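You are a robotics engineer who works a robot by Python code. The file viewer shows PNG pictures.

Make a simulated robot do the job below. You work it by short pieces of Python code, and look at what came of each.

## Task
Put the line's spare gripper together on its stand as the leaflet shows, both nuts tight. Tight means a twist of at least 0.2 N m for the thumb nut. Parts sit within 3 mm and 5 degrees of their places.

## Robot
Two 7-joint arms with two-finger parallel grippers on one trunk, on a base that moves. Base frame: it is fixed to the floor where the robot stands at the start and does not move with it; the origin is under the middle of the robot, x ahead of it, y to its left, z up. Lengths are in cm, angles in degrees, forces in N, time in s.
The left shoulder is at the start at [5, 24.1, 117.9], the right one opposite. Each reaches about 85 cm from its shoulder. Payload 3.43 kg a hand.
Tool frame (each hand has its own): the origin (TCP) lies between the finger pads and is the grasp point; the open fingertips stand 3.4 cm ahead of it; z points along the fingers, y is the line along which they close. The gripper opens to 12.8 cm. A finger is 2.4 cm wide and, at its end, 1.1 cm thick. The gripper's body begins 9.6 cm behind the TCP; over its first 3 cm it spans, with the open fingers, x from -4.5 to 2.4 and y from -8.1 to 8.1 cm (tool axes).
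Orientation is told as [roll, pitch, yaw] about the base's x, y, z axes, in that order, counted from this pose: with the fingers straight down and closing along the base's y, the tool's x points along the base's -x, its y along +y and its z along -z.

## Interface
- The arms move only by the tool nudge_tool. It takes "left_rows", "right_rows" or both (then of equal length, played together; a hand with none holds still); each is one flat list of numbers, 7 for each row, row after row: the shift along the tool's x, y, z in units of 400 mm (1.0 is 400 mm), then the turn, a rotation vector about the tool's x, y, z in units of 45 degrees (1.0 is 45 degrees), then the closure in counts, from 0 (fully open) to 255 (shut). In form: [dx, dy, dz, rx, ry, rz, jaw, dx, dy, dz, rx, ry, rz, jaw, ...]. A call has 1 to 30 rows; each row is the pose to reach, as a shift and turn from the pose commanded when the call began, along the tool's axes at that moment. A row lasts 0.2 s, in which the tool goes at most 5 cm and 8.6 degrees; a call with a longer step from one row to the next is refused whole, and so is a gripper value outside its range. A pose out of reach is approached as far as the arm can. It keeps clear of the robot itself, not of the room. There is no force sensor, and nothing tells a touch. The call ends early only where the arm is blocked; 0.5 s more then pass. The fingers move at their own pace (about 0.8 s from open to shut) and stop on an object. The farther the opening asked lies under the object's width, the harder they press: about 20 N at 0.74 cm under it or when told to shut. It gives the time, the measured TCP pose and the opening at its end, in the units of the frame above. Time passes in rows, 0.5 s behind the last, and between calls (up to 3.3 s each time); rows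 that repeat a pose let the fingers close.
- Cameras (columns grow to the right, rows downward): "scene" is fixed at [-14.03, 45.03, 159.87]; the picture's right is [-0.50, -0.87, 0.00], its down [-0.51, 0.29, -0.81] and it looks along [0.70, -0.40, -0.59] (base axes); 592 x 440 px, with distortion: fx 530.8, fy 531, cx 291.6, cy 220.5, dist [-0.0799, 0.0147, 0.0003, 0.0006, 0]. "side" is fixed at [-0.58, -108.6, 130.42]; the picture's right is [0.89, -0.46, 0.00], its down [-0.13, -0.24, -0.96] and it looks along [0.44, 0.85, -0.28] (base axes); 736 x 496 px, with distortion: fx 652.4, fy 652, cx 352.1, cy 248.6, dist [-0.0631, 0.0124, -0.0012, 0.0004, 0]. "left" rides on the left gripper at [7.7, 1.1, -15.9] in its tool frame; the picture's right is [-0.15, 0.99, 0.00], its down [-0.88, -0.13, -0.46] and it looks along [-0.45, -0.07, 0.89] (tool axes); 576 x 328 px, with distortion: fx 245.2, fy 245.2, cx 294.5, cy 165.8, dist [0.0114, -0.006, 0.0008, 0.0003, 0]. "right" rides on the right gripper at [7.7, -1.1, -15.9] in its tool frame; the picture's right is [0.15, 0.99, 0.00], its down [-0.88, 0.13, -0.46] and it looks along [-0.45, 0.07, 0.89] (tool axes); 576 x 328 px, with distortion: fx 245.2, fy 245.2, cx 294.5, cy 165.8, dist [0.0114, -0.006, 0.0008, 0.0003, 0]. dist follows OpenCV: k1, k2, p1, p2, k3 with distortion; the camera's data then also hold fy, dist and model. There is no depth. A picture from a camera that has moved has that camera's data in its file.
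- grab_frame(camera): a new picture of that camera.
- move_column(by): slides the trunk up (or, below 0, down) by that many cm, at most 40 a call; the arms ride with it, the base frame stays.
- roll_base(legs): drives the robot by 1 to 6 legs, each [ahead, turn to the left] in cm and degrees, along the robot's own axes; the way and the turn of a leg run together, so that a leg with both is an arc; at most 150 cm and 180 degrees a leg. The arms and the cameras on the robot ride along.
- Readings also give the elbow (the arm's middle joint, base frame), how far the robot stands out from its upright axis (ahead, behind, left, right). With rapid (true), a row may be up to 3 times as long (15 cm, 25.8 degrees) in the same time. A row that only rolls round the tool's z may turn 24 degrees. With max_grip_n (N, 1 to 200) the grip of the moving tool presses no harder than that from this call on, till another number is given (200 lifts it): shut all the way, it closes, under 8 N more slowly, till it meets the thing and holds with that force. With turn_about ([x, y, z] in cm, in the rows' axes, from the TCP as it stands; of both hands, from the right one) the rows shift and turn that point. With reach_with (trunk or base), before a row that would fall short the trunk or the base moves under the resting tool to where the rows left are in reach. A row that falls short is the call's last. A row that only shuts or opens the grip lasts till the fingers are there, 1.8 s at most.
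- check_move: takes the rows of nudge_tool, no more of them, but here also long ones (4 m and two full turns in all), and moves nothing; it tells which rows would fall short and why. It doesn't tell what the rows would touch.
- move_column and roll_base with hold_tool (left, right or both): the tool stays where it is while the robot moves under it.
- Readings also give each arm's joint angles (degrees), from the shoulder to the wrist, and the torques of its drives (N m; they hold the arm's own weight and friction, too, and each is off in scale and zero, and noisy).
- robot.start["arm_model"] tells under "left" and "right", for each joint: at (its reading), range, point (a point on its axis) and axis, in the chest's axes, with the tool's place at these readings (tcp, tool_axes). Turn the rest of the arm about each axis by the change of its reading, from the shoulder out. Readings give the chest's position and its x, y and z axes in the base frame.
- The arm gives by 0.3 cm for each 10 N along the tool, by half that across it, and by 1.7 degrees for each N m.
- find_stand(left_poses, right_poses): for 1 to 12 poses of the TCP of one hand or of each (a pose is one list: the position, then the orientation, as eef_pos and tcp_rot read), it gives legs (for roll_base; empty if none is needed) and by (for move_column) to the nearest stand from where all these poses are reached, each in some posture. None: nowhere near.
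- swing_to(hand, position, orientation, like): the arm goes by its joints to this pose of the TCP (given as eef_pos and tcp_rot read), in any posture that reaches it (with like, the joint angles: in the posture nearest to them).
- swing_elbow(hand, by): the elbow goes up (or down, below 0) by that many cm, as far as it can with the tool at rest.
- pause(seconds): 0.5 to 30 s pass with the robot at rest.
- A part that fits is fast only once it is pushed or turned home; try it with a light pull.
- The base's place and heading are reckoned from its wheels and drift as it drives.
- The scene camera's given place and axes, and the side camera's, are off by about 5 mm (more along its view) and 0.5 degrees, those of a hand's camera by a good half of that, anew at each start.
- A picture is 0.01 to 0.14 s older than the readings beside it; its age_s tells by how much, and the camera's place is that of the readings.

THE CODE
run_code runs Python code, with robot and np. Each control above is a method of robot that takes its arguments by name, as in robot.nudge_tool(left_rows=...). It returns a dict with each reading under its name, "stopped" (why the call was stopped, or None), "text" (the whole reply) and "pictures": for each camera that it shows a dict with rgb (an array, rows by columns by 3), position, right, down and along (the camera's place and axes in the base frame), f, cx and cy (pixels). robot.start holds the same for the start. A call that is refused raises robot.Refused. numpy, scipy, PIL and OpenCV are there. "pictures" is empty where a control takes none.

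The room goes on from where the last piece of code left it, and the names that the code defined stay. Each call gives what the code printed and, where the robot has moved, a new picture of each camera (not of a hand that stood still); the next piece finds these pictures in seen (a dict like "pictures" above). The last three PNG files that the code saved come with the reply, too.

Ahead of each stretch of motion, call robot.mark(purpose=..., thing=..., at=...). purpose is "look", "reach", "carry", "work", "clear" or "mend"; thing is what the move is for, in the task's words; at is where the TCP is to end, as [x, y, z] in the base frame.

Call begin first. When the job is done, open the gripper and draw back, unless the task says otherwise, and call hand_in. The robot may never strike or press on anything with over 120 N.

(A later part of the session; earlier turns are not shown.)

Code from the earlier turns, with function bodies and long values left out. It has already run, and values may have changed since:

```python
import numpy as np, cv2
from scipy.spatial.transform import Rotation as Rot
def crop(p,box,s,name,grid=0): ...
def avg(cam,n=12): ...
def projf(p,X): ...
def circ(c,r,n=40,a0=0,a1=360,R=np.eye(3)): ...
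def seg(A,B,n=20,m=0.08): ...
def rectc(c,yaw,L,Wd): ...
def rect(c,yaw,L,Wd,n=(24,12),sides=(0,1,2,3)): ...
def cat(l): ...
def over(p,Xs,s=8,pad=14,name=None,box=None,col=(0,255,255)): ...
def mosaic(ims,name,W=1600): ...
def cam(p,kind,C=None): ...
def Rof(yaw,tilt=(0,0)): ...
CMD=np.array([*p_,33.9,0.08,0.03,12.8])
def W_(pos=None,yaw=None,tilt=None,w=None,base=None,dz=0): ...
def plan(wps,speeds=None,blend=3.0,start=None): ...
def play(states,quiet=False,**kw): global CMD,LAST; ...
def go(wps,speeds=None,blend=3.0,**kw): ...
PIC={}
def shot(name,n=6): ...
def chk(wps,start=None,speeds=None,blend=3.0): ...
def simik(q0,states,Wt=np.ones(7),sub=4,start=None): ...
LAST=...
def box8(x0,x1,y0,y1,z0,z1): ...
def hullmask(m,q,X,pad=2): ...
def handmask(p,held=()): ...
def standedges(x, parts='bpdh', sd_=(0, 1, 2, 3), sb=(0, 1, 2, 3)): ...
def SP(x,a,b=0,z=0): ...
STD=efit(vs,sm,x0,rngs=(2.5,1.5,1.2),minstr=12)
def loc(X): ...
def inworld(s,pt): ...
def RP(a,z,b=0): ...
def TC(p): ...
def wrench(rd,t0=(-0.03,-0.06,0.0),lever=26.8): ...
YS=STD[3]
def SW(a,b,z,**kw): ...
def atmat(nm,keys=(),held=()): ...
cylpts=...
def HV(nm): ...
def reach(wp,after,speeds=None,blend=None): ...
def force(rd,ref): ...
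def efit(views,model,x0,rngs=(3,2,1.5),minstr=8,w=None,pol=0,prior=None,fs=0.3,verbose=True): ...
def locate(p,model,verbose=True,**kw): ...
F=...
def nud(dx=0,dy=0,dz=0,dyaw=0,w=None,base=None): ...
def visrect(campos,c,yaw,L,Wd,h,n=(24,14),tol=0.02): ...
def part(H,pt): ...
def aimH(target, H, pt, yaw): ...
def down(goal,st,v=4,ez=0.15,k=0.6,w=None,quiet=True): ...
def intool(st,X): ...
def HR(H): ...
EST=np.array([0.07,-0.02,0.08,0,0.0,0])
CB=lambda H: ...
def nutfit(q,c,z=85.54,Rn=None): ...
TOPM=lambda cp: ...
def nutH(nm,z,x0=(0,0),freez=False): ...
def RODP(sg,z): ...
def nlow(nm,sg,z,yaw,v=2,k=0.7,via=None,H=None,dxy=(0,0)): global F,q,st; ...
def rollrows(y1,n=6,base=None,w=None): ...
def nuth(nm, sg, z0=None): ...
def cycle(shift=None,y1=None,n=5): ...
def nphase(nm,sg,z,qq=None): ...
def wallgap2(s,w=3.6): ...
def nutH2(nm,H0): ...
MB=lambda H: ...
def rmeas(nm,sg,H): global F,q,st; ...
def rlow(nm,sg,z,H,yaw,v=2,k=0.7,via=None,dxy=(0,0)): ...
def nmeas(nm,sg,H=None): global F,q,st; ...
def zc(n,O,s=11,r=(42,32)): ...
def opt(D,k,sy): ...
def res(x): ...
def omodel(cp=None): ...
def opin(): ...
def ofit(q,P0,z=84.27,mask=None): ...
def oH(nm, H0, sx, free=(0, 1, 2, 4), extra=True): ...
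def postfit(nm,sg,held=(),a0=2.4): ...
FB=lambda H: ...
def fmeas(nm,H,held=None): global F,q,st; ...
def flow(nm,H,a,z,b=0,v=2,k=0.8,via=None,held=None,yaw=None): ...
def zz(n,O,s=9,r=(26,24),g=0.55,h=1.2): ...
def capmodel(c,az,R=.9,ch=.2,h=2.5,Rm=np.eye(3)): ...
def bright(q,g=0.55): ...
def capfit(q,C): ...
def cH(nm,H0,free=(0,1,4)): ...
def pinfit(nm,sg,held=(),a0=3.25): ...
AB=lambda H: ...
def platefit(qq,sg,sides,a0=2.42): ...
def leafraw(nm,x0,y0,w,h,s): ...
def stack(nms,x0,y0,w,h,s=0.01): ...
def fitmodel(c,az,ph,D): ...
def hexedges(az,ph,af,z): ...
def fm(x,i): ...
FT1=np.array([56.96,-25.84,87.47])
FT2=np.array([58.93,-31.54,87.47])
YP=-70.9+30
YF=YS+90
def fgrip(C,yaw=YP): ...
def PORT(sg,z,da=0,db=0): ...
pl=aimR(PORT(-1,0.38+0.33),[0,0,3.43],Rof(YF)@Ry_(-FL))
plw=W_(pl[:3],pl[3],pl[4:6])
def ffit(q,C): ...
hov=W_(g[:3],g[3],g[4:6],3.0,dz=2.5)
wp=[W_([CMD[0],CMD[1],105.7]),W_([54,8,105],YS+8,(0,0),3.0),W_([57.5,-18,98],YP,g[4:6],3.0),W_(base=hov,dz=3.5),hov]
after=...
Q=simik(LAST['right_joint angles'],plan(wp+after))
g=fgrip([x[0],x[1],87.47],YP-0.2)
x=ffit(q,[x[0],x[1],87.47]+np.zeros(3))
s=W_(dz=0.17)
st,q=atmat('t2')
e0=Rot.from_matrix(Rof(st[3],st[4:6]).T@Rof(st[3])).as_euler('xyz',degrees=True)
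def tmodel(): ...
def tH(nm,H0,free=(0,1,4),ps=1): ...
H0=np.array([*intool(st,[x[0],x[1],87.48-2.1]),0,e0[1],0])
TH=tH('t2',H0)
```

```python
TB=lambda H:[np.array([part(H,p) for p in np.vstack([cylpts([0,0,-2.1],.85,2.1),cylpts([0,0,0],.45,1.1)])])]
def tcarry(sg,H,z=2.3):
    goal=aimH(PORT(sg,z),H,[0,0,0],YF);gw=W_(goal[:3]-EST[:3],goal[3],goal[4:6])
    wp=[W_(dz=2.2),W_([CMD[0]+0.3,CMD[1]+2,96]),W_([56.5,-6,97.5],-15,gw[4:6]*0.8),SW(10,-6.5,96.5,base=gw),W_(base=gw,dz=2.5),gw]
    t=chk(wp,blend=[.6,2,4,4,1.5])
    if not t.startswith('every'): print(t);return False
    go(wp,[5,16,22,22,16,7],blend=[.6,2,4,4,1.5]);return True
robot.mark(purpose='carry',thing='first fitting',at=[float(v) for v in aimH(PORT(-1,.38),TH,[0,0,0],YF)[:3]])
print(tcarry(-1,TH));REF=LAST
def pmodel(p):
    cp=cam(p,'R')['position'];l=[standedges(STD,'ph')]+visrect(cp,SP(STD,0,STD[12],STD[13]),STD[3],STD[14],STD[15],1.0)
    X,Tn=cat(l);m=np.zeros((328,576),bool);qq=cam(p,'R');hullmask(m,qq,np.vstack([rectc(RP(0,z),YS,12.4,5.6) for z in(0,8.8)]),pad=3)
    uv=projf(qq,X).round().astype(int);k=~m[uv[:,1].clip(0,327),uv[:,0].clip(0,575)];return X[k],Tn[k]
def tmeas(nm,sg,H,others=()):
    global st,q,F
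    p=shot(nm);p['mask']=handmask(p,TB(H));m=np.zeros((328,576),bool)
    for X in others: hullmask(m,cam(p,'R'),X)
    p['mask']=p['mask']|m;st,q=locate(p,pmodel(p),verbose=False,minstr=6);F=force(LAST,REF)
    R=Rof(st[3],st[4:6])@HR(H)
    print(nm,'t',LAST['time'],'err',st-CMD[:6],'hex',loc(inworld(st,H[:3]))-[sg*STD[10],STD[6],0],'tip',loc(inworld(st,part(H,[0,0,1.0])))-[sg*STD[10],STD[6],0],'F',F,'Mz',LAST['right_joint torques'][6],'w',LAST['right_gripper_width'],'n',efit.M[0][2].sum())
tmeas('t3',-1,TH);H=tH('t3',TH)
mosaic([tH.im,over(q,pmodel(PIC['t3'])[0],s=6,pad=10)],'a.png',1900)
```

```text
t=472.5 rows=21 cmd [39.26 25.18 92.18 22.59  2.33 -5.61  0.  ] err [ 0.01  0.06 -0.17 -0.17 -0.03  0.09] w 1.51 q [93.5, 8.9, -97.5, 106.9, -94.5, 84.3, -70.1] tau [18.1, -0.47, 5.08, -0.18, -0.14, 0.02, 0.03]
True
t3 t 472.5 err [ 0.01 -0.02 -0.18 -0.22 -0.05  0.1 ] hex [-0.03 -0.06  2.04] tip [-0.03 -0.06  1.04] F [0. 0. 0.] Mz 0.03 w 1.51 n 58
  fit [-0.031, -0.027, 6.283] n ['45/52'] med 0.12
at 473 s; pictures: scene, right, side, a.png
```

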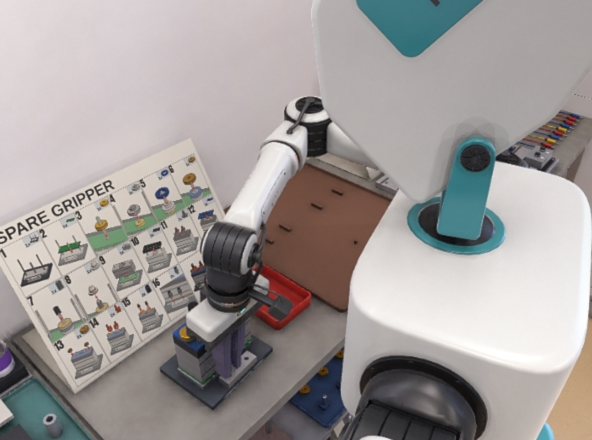

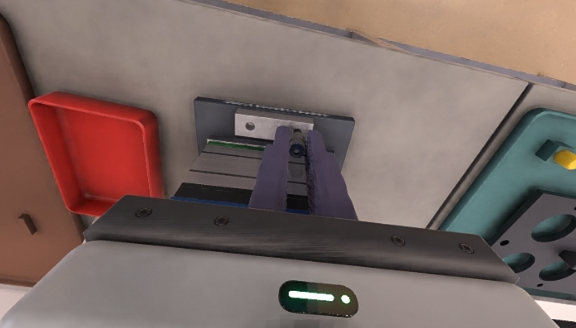

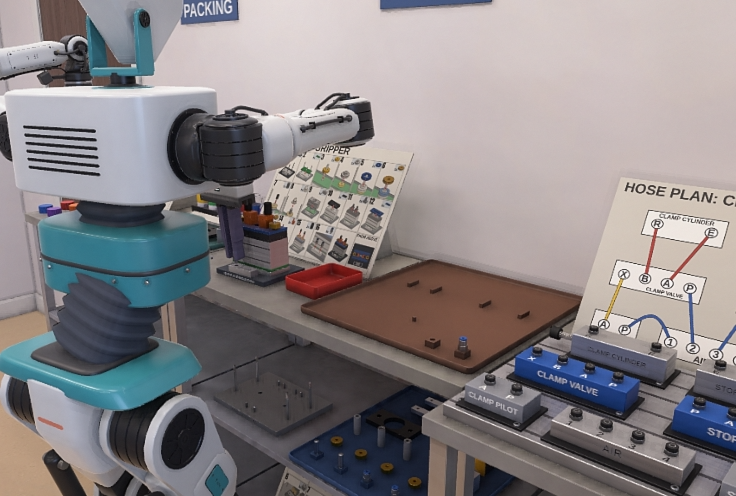

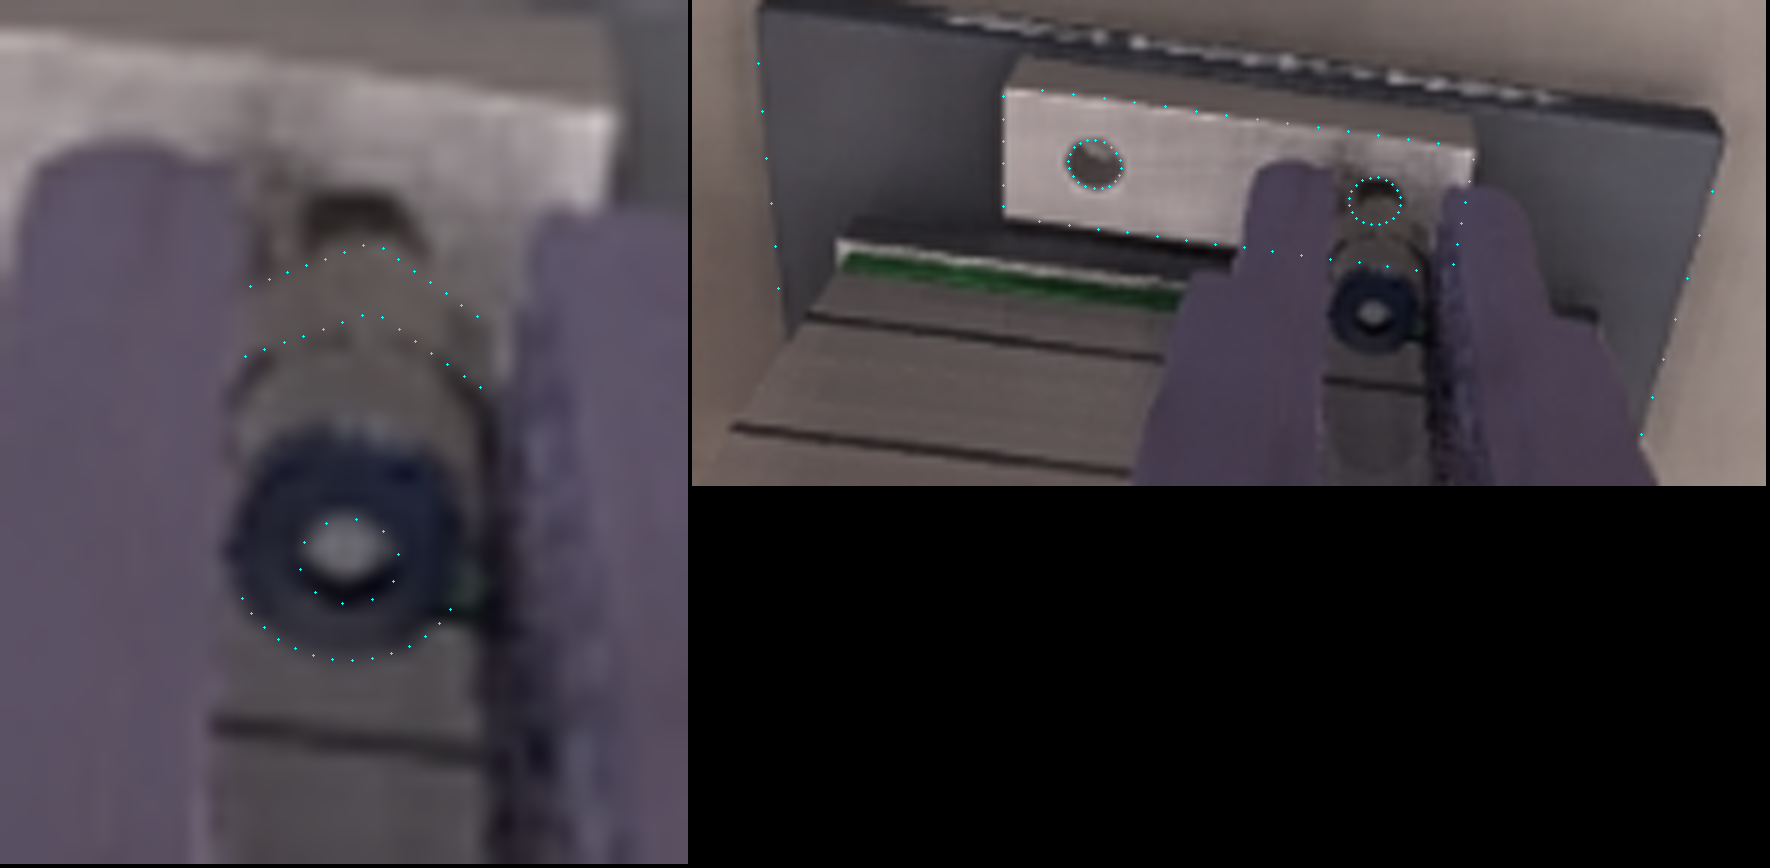

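```python
TH=np.array([-0.035,-0.025,3.8,0,6.1,0])
def tlow(nm,sg,H,z,v=1.5,k=0.8,via=None,d=(0,0),others=()):
    ee=(1-k)*EST+k*(st-CMD[:6]);ee[3:]=0
    def mk(z):
        s=CMD.copy();s[:6]=aimH(PORT(sg,z,*d),H,[0,0,0],YF)-ee;return s
    wps=[mk(zz) for zz in (via or [])]+[mk(z)]
    play(plan(wps,[v]*len(wps),blend=0.1),quiet=True);tmeas(nm,sg,H,others)
tlow('t4',-1,TH,1.62,k=0.8);REF=LAST
pb=loc(inworld(st,part(TH,[0,0,1])))-[-STD[10],STD[6],0];ims=[]
if np.linalg.norm(pb[:2])<0.09:
    tlow('t5',-1,TH,1.05,k=1.0,v=1.0);H=tH('t5',TH);ims.append(tH.im)
SD=cam(avg('side',12),'SD');ims.append(over(bright(SD,.7),[PORT(-1,0),RP(3,16)],s=7,pad=14))
mosaic(ims,'a.png',1800)
```

```text
t4 t 473.6 err [ 0.07 -0.07 -0.09 -0.18 -0.08  0.09] hex [0.07 0.01 1.65] tip [0.07 0.01 0.65] F [ 0.29 -0.12  0.38] Mz 0.07 w 1.51 n 58
t5 t 474.9 err [ 0.07 -0.11  0.15 -0.26 -0.1   0.  ] hex [ 0.04 -0.02  1.29] tip [ 0.05 -0.02  0.29] F [ 1.23 -0.33  3.83] Mz 0.08 w 1.51 n 57
  fit [-0.052, -0.022, 6.977] n ['42/52'] med 0.17
at 475 s; pictures: scene, right, side, a.png
```

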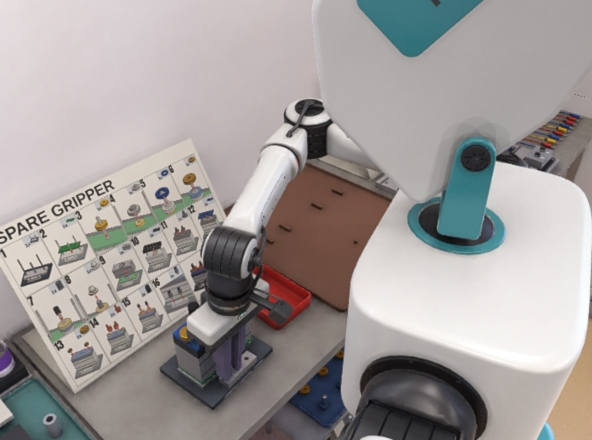

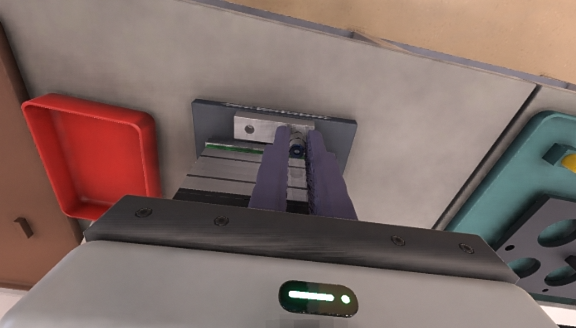

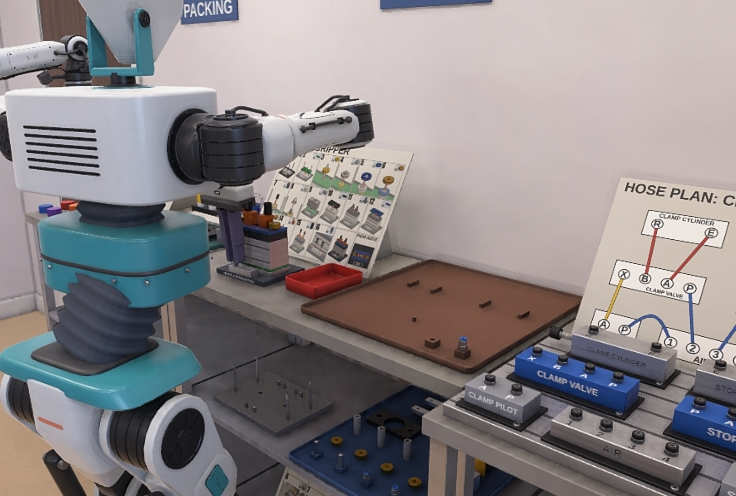

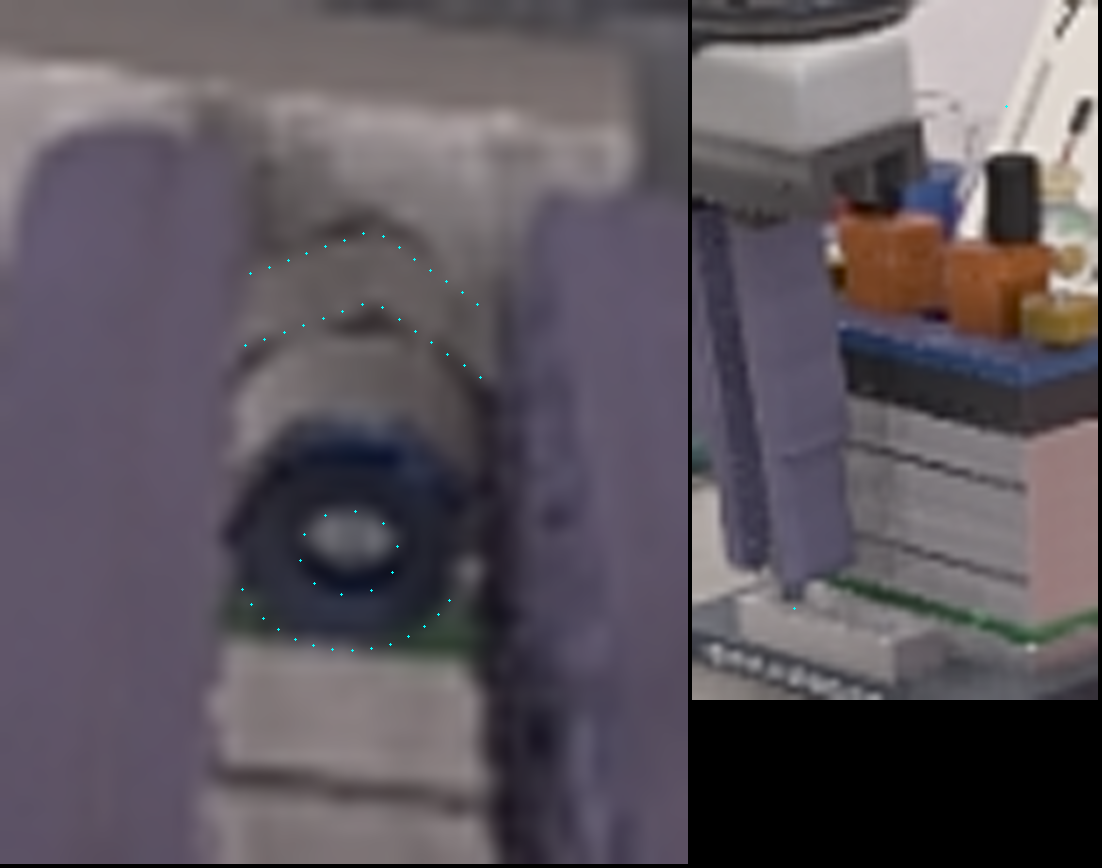

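```python
SD=cam(avg('side',20),'SD');SC=cam(avg('scene',20),'SC')
Bx=np.array([inworld(st,p) for p in box8(-4.5,2.4,-6.15,6.15,-12.6,-9.6)]);print(np.array([loc(b) for b in Bx]))
caps=[circ(RP(-3.28,z),.9,10)[0] for z in(11.9,14.4)]
tip=[np.array([inworld(st,part(TH,p)) for p in circ([0,0,z],r_,10)[0]]) for z,r_ in((0,.78),(0.95,.38))]
mosaic([over(bright(SD,.7),[Bx]+caps,s=11,pad=8),over(bright(SC,.7),[Bx]+caps,s=8,pad=8),over(bright(SD,.8),tip,s=26,pad=8),over(bright(SC,.8),tip,s=22,pad=8)],'a.png',1800)
print(wrench(LAST),wrench(REF))
```

```text
[[ 3.98 -2.41 18.08]
 [ 3.98 -2.09 15.09]
 [-8.32 -2.35 18.06]
 [-8.32 -2.03 15.08]
 [ 3.95 -9.27 17.35]
 [ 3.95 -8.95 14.36]
 [-8.35 -9.21 17.33]
 [-8.35 -8.9  14.35]]
(array([-0.17, -0.4 ,  0.04]), array([ 1.48, -0.63])) (array([-0.16, -0.05,  0.06]), array([ 0.2, -0.6]))
at 475 s; pictures: a.png
```

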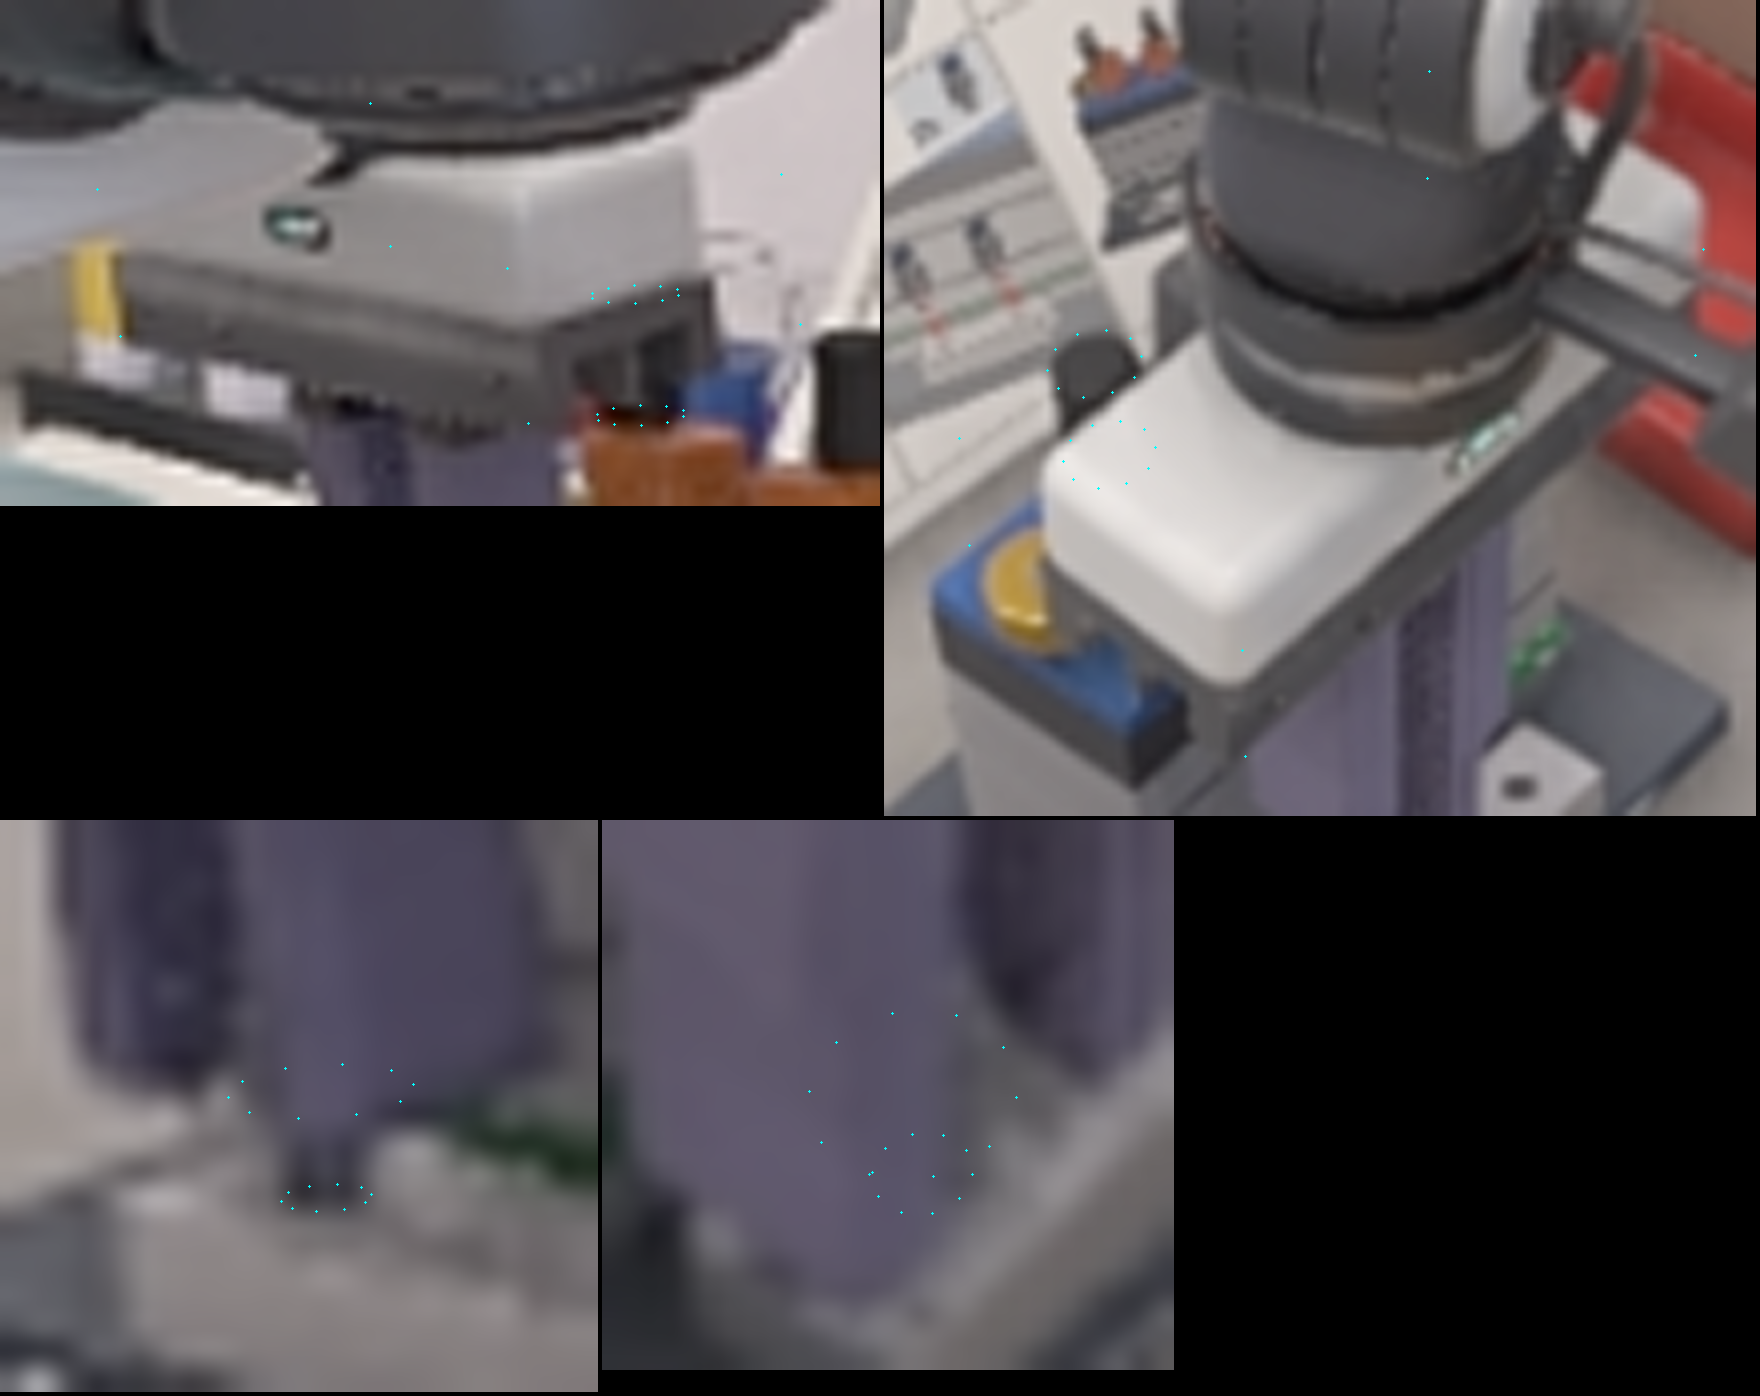

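```python
qq=dict(HV('t4'));
for n in('t3','t4'):
    p=PIC[n];s_,qq=locate(p,pmodel(p),verbose=False,minstr=6);qq['mask']=None
    y=efit([qq],lambda y,i:circ(PORT(-1,.38,y[0],y[1]),.41,14,YS-90-60,YS-90+60),[0,0],rngs=(1.5,1.2),w=(1,1,1),minstr=3)
s1=nud(-0.03,0.01,0.10);s2=nud(-0.07,0.02,0.08);s3=nud(-0.07,0.02,0.0)
play([s1,s2,s3],quiet=True);tmeas('t6',-1,TH);H=tH('t6',TH);print(wrench(LAST));mosaic([tH.im],'a.png',1800)
```

```text
fit [-0.035, 0.006] n ['14/14'] med 0.08
  fit [-0.035, -0.012] n ['14/14'] med 0.05
t6 t 475.7 err [ 0.06 -0.16  0.12 -0.24 -0.32 -0.15] hex [ 0.04 -0.02  1.27] tip [ 0.04 -0.02  0.27] F [ 3.97 -0.28  4.48] Mz -0.06 w 1.51 n 57
  fit [-0.026, -0.024, 8.119] n ['44/52'] med 0.26
(array([-0.12, -1.11, -0.18]), array([ 4.16, -0.46]))
at 476 s; pictures: scene, side, a.png
```

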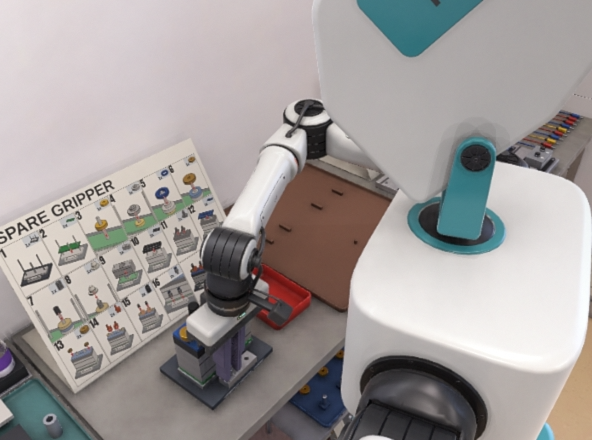

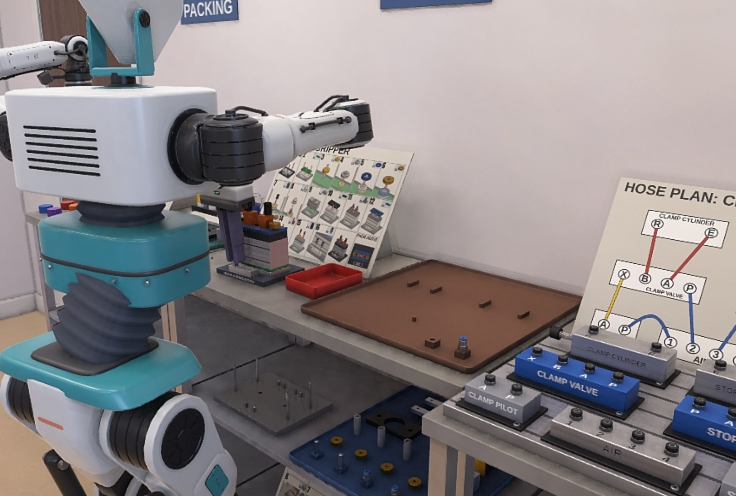

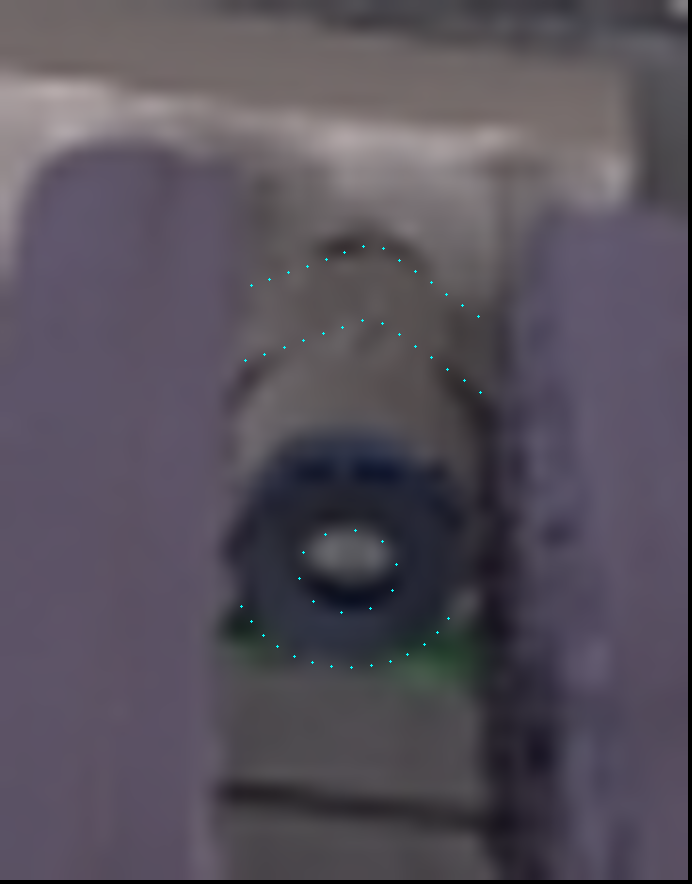

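```python
SD=cam(avg('side',32),'SD')
tip=[np.array([inworld(st,part(TH,p)) for p in circ([0,0,z],r_,8)[0]]) for z,r_ in((0,.78),)]+[circ(PORT(s_,.38),.41,10)[0] for s_ in(1,-1)]+[rect(SP(STD,0,STD[6],.38),YS,7.18,2.2,(12,5))[0]]
a=over(bright(SD,.9),tip,s=30,pad=5)
L4=stack(['n25','f2','f3','f4','f5','f6','f8','a2','a3','a4','a5','a6','j10','j11','j12','j13','e2','e3','e4','e5','m6','m8','m10','m12'],24.4,20.0,3.2,2.8,0.005)
im4=np.clip(255*(np.clip(L4+1.5*(L4-cv2.GaussianBlur(L4,(0,0),12)),0,255)/255)**0.9,0,255).astype(np.uint8)
b=over(bright(SD,.8),[FT1*[1,1,0]+[0,0,85.32]],s=22,pad=10)
mosaic([a,im4,b],'a.png',1800)
mosaic([crop(bright(HV(n),.8),(282,118,314,162),18,None) for n in('t4','t5','t6')],'b.png',1800)
```

```text
24
at 476 s; pictures: a.png, b.png
```

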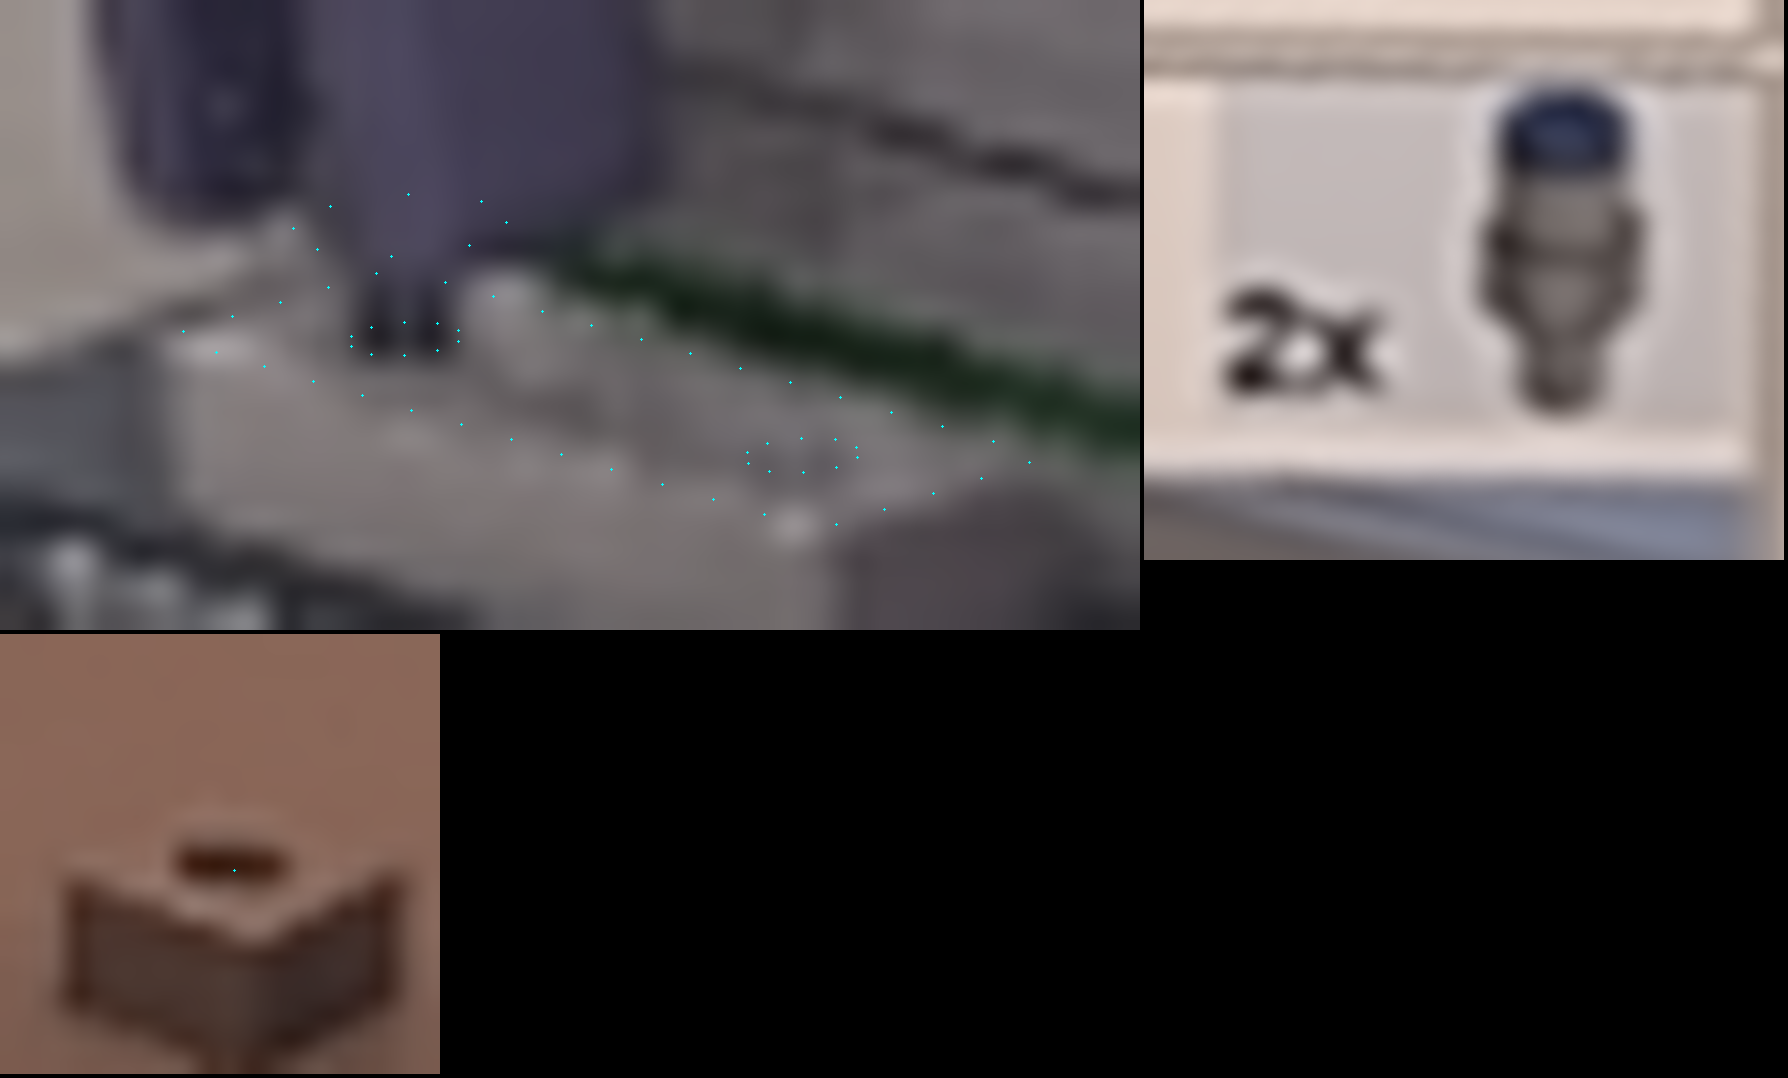

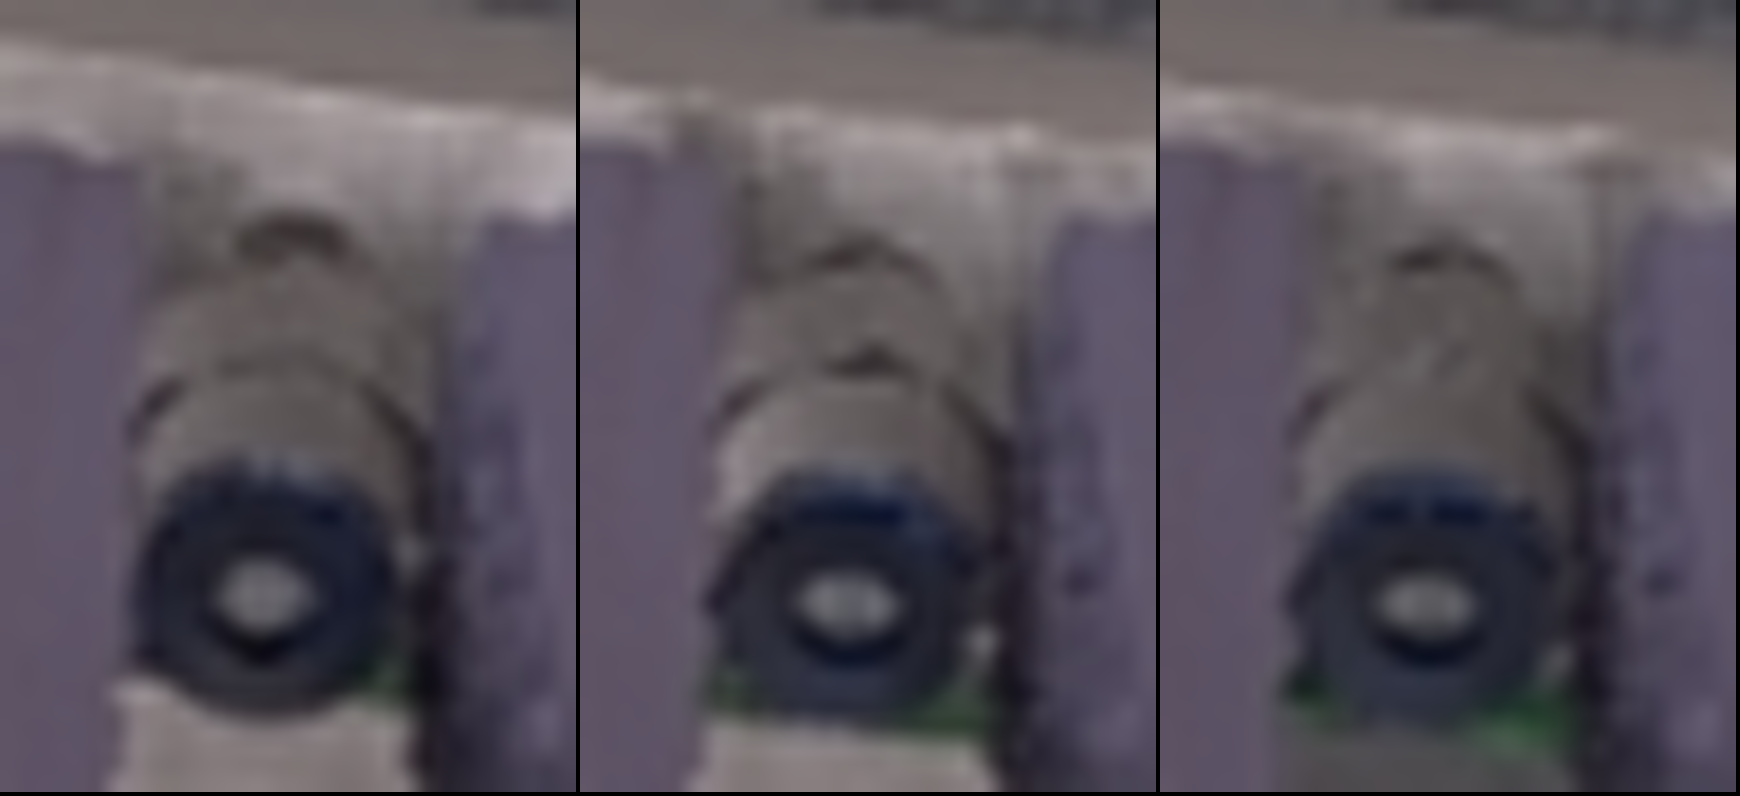

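```python
robot.mark(purpose='work',thing='first fitting',at=[float(v) for v in CMD[:3]-[0,0,0.7]])
s=nud(0.085,-0.015,-0.05);play(plan([s,W_(base=s,dz=-0.35)],[1,1],blend=0),quiet=True);tmeas('t7',-1,TH);H=tH('t7',TH);print(wrench(LAST));mosaic([tH.im],'a.png',1800)
```

```text
t7 t 476.8 err [ 0.05 -0.09  0.34 -0.19 -0.26  0.03] hex [ 0.04 -0.03  1.08] tip [ 0.04 -0.03  0.08] F [ 2.77 -1.42  6.68] Mz 0.01 w 1.51 n 55
  fit [-0.038, -0.008, 7.515] n ['40/52'] med 0.23
(array([-0.38, -0.8 , -0.08]), array([ 2.98, -1.41]))
at 477 s; pictures: scene, side, a.png
```

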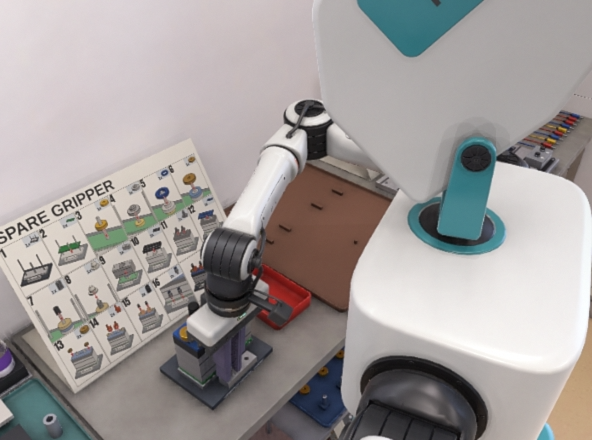

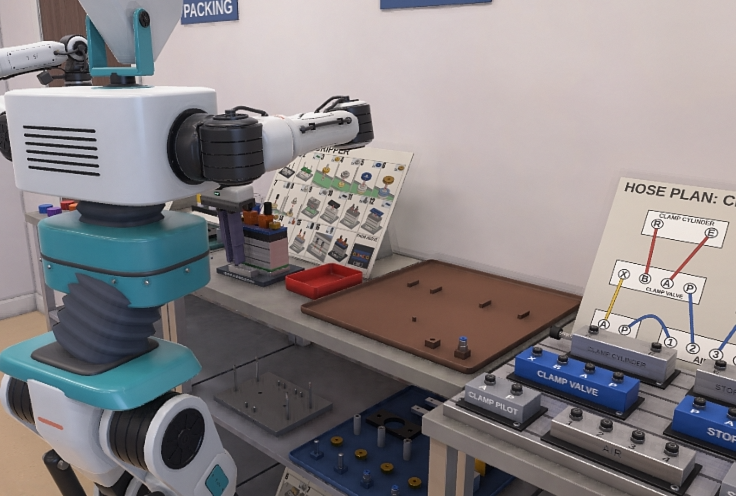

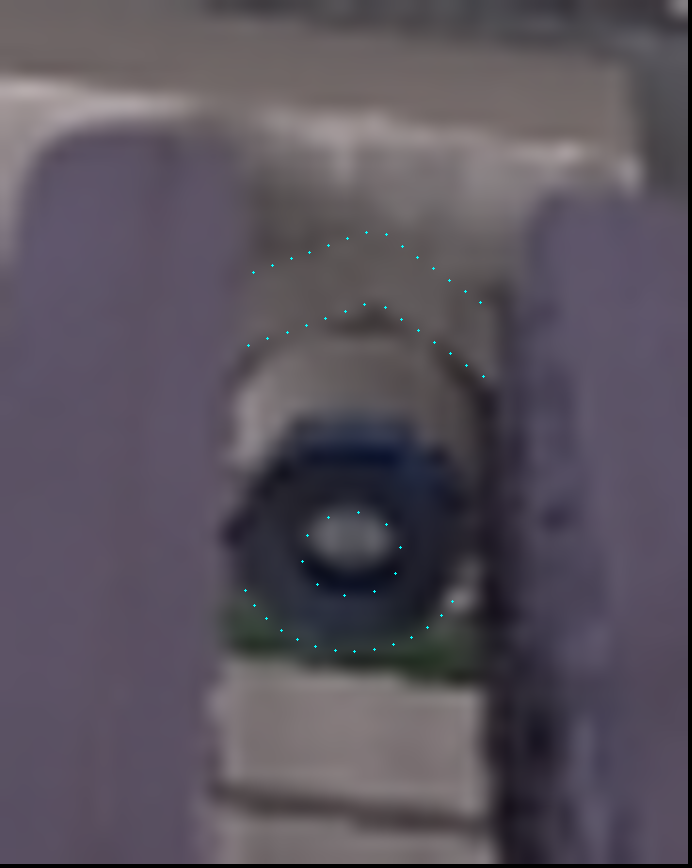

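```python
print(CMD, TH, FT1, FT2)
print(force(LAST,REF))
```

```text
[39.27 25.22 90.71 22.59  2.34 -5.63  0.  ] [-0.04 -0.03  3.8   0.    6.1   0.  ] [ 56.96 -25.84  87.47] [ 58.93 -31.54  87.47]
[ 2.77 -1.42  6.68]
at 477 s; pictures: none, as the robot has not moved
```

```python
robot.mark(purpose='work',thing='first fitting',at=[float(v) for v in nud(0.04,-0.02,-0.6)[:3]])
play(plan([nud(0.04,-0.02,-0.6)],[1]),quiet=True); tmeas('t8',-1,TH); H=tH('t8',TH); print(H)
tH.im.save('/tmp/a.png') if hasattr(tH.im,'save') else print(type(tH.im))
```

```text
t8 t 478.2 err [ 0.06 -0.    0.67 -0.24 -0.08 -0.09] hex [-0.01  0.01  0.82] tip [-0.01  0.01 -0.18] F [ 2.42 -0.92 11.59] Mz -0.07 w 1.51 n 54
  fit [-0.049, 0.014, 8.229] n ['45/52'] med 0.23
[-0.05  0.01  3.8   0.    8.23  0.  ]
<class 'numpy.ndarray'>
at 478 s; pictures: scene, side
```

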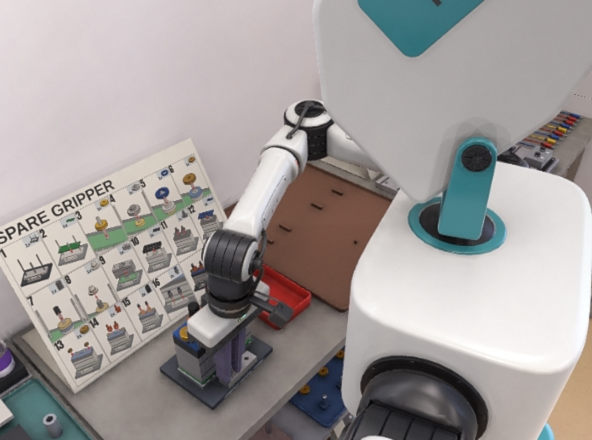

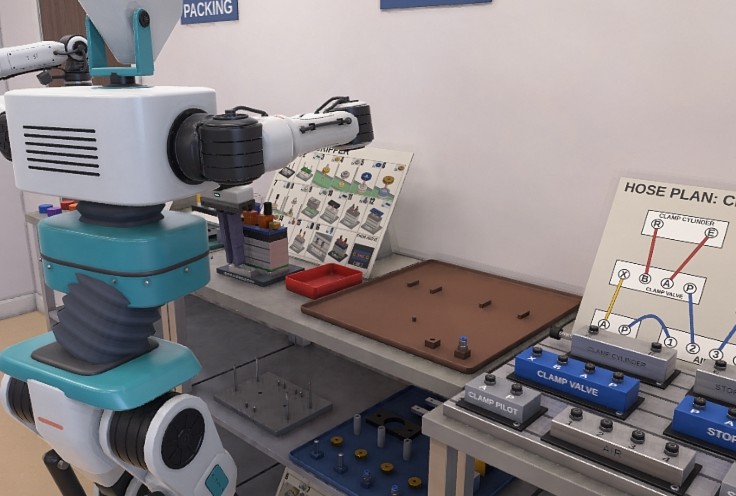

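```python
from PIL import Image
ims=[]
for nm in ['t5','t6','t7','t8']:
    if nm in PIC:
        H=tH(nm,TH,free=(0,1,2,4),ps=3);print(nm,H);ims.append(tH.im)
print([i.shape for i in ims])
print(list(PIC.keys())[-14:])
```

```text
fit [-0.088, -0.014, 3.915, 7.413] n ['45/52'] med 0.19
t5 [-0.09 -0.01  3.91  0.    7.41  0.  ]
  fit [-0.044, -0.018, 3.889, 8.882] n ['44/52'] med 0.28
t6 [-0.04 -0.02  3.89  0.    8.88  0.  ]
  fit [-0.11, 0.011, 4.026, 8.242] n ['39/52'] med 0.29
t7 [-0.11  0.01  4.03  0.    8.24  0.  ]
  fit [-0.118, 0.03, 4.022, 9.357] n ['45/52'] med 0.16
t8 [-0.12  0.03  4.02  0.    9.36  0.  ]
[(864, 688, 3), (880, 688, 3), (880, 688, 3), (864, 672, 3)]
['z1', 'z2', 'z3', 'z4', 'z5', 't0', 't1', 't2', 't3', 't4', 't5', 't6', 't7', 't8']
at 478 s; pictures: none, as the robot has not moved
```

```python
ims=[crop(bright(PIC[nm],.8),(215,110,345,230),4.5,None) for nm in ['t4','t6','t8']]
mosaic(ims,'/tmp/a.png',1800)
crop(bright(PIC['t8'],.8),(0,0,576,328),2.5,'/tmp/b.png');
```

```text
at 478 s; pictures: a.png, b.png
```

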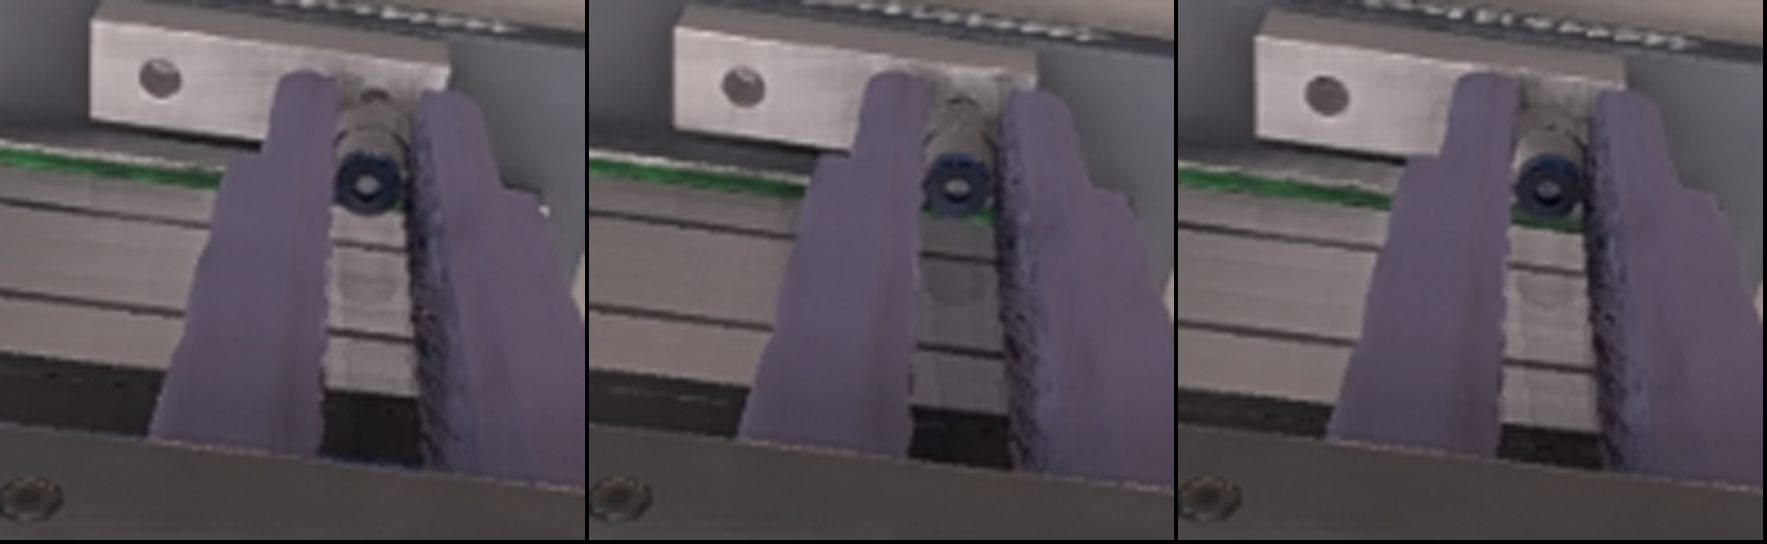

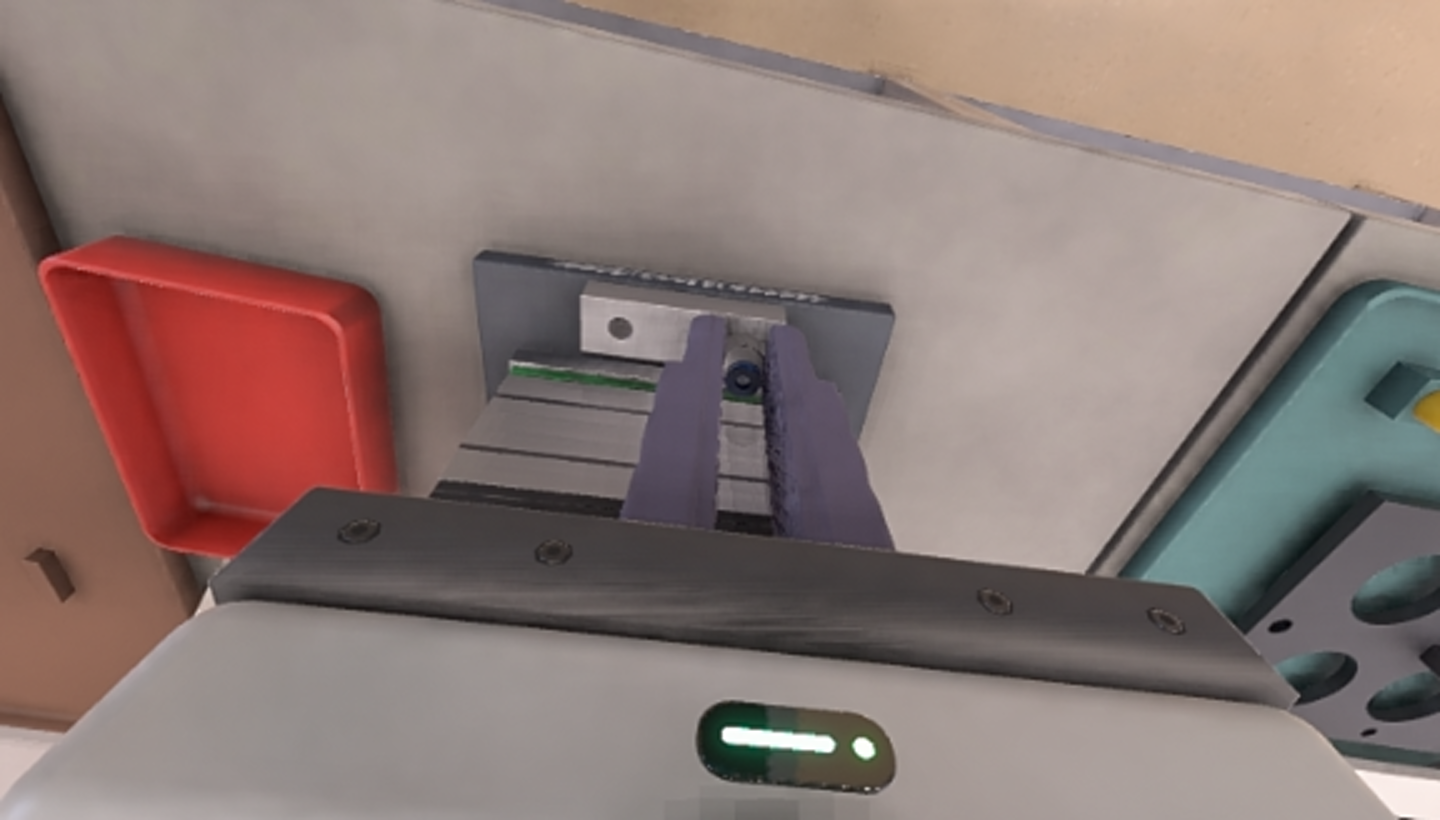

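```python
play(plan([nud(0.04,-0.01,-0.7)],[1]),quiet=True); tmeas('t9',-1,TH); H=tH('t9',TH,free=(0,1,2,4),ps=3); print(H)
ims=[crop(bright(PIC[nm],.8),(215,110,345,230),4.5,None) for nm in ['t6','t8','t9']]
mosaic(ims,'/tmp/a.png',1800)
```

```text
t9 t 479.5 err [ 0.02  0.01  0.94 -0.18  0.06 -0.19] hex [ 0.   -0.03  0.39] tip [ 0.   -0.02 -0.61] F [ 1.97 -0.65 18.9 ] Mz -0.07 w 1.51 n 48
  fit [-0.127, 0.018, 4.002, 8.594] n ['41/52'] med 0.15
[-0.13  0.02  4.    0.    8.59  0.  ]
at 480 s; pictures: scene, right, side, a.png
```

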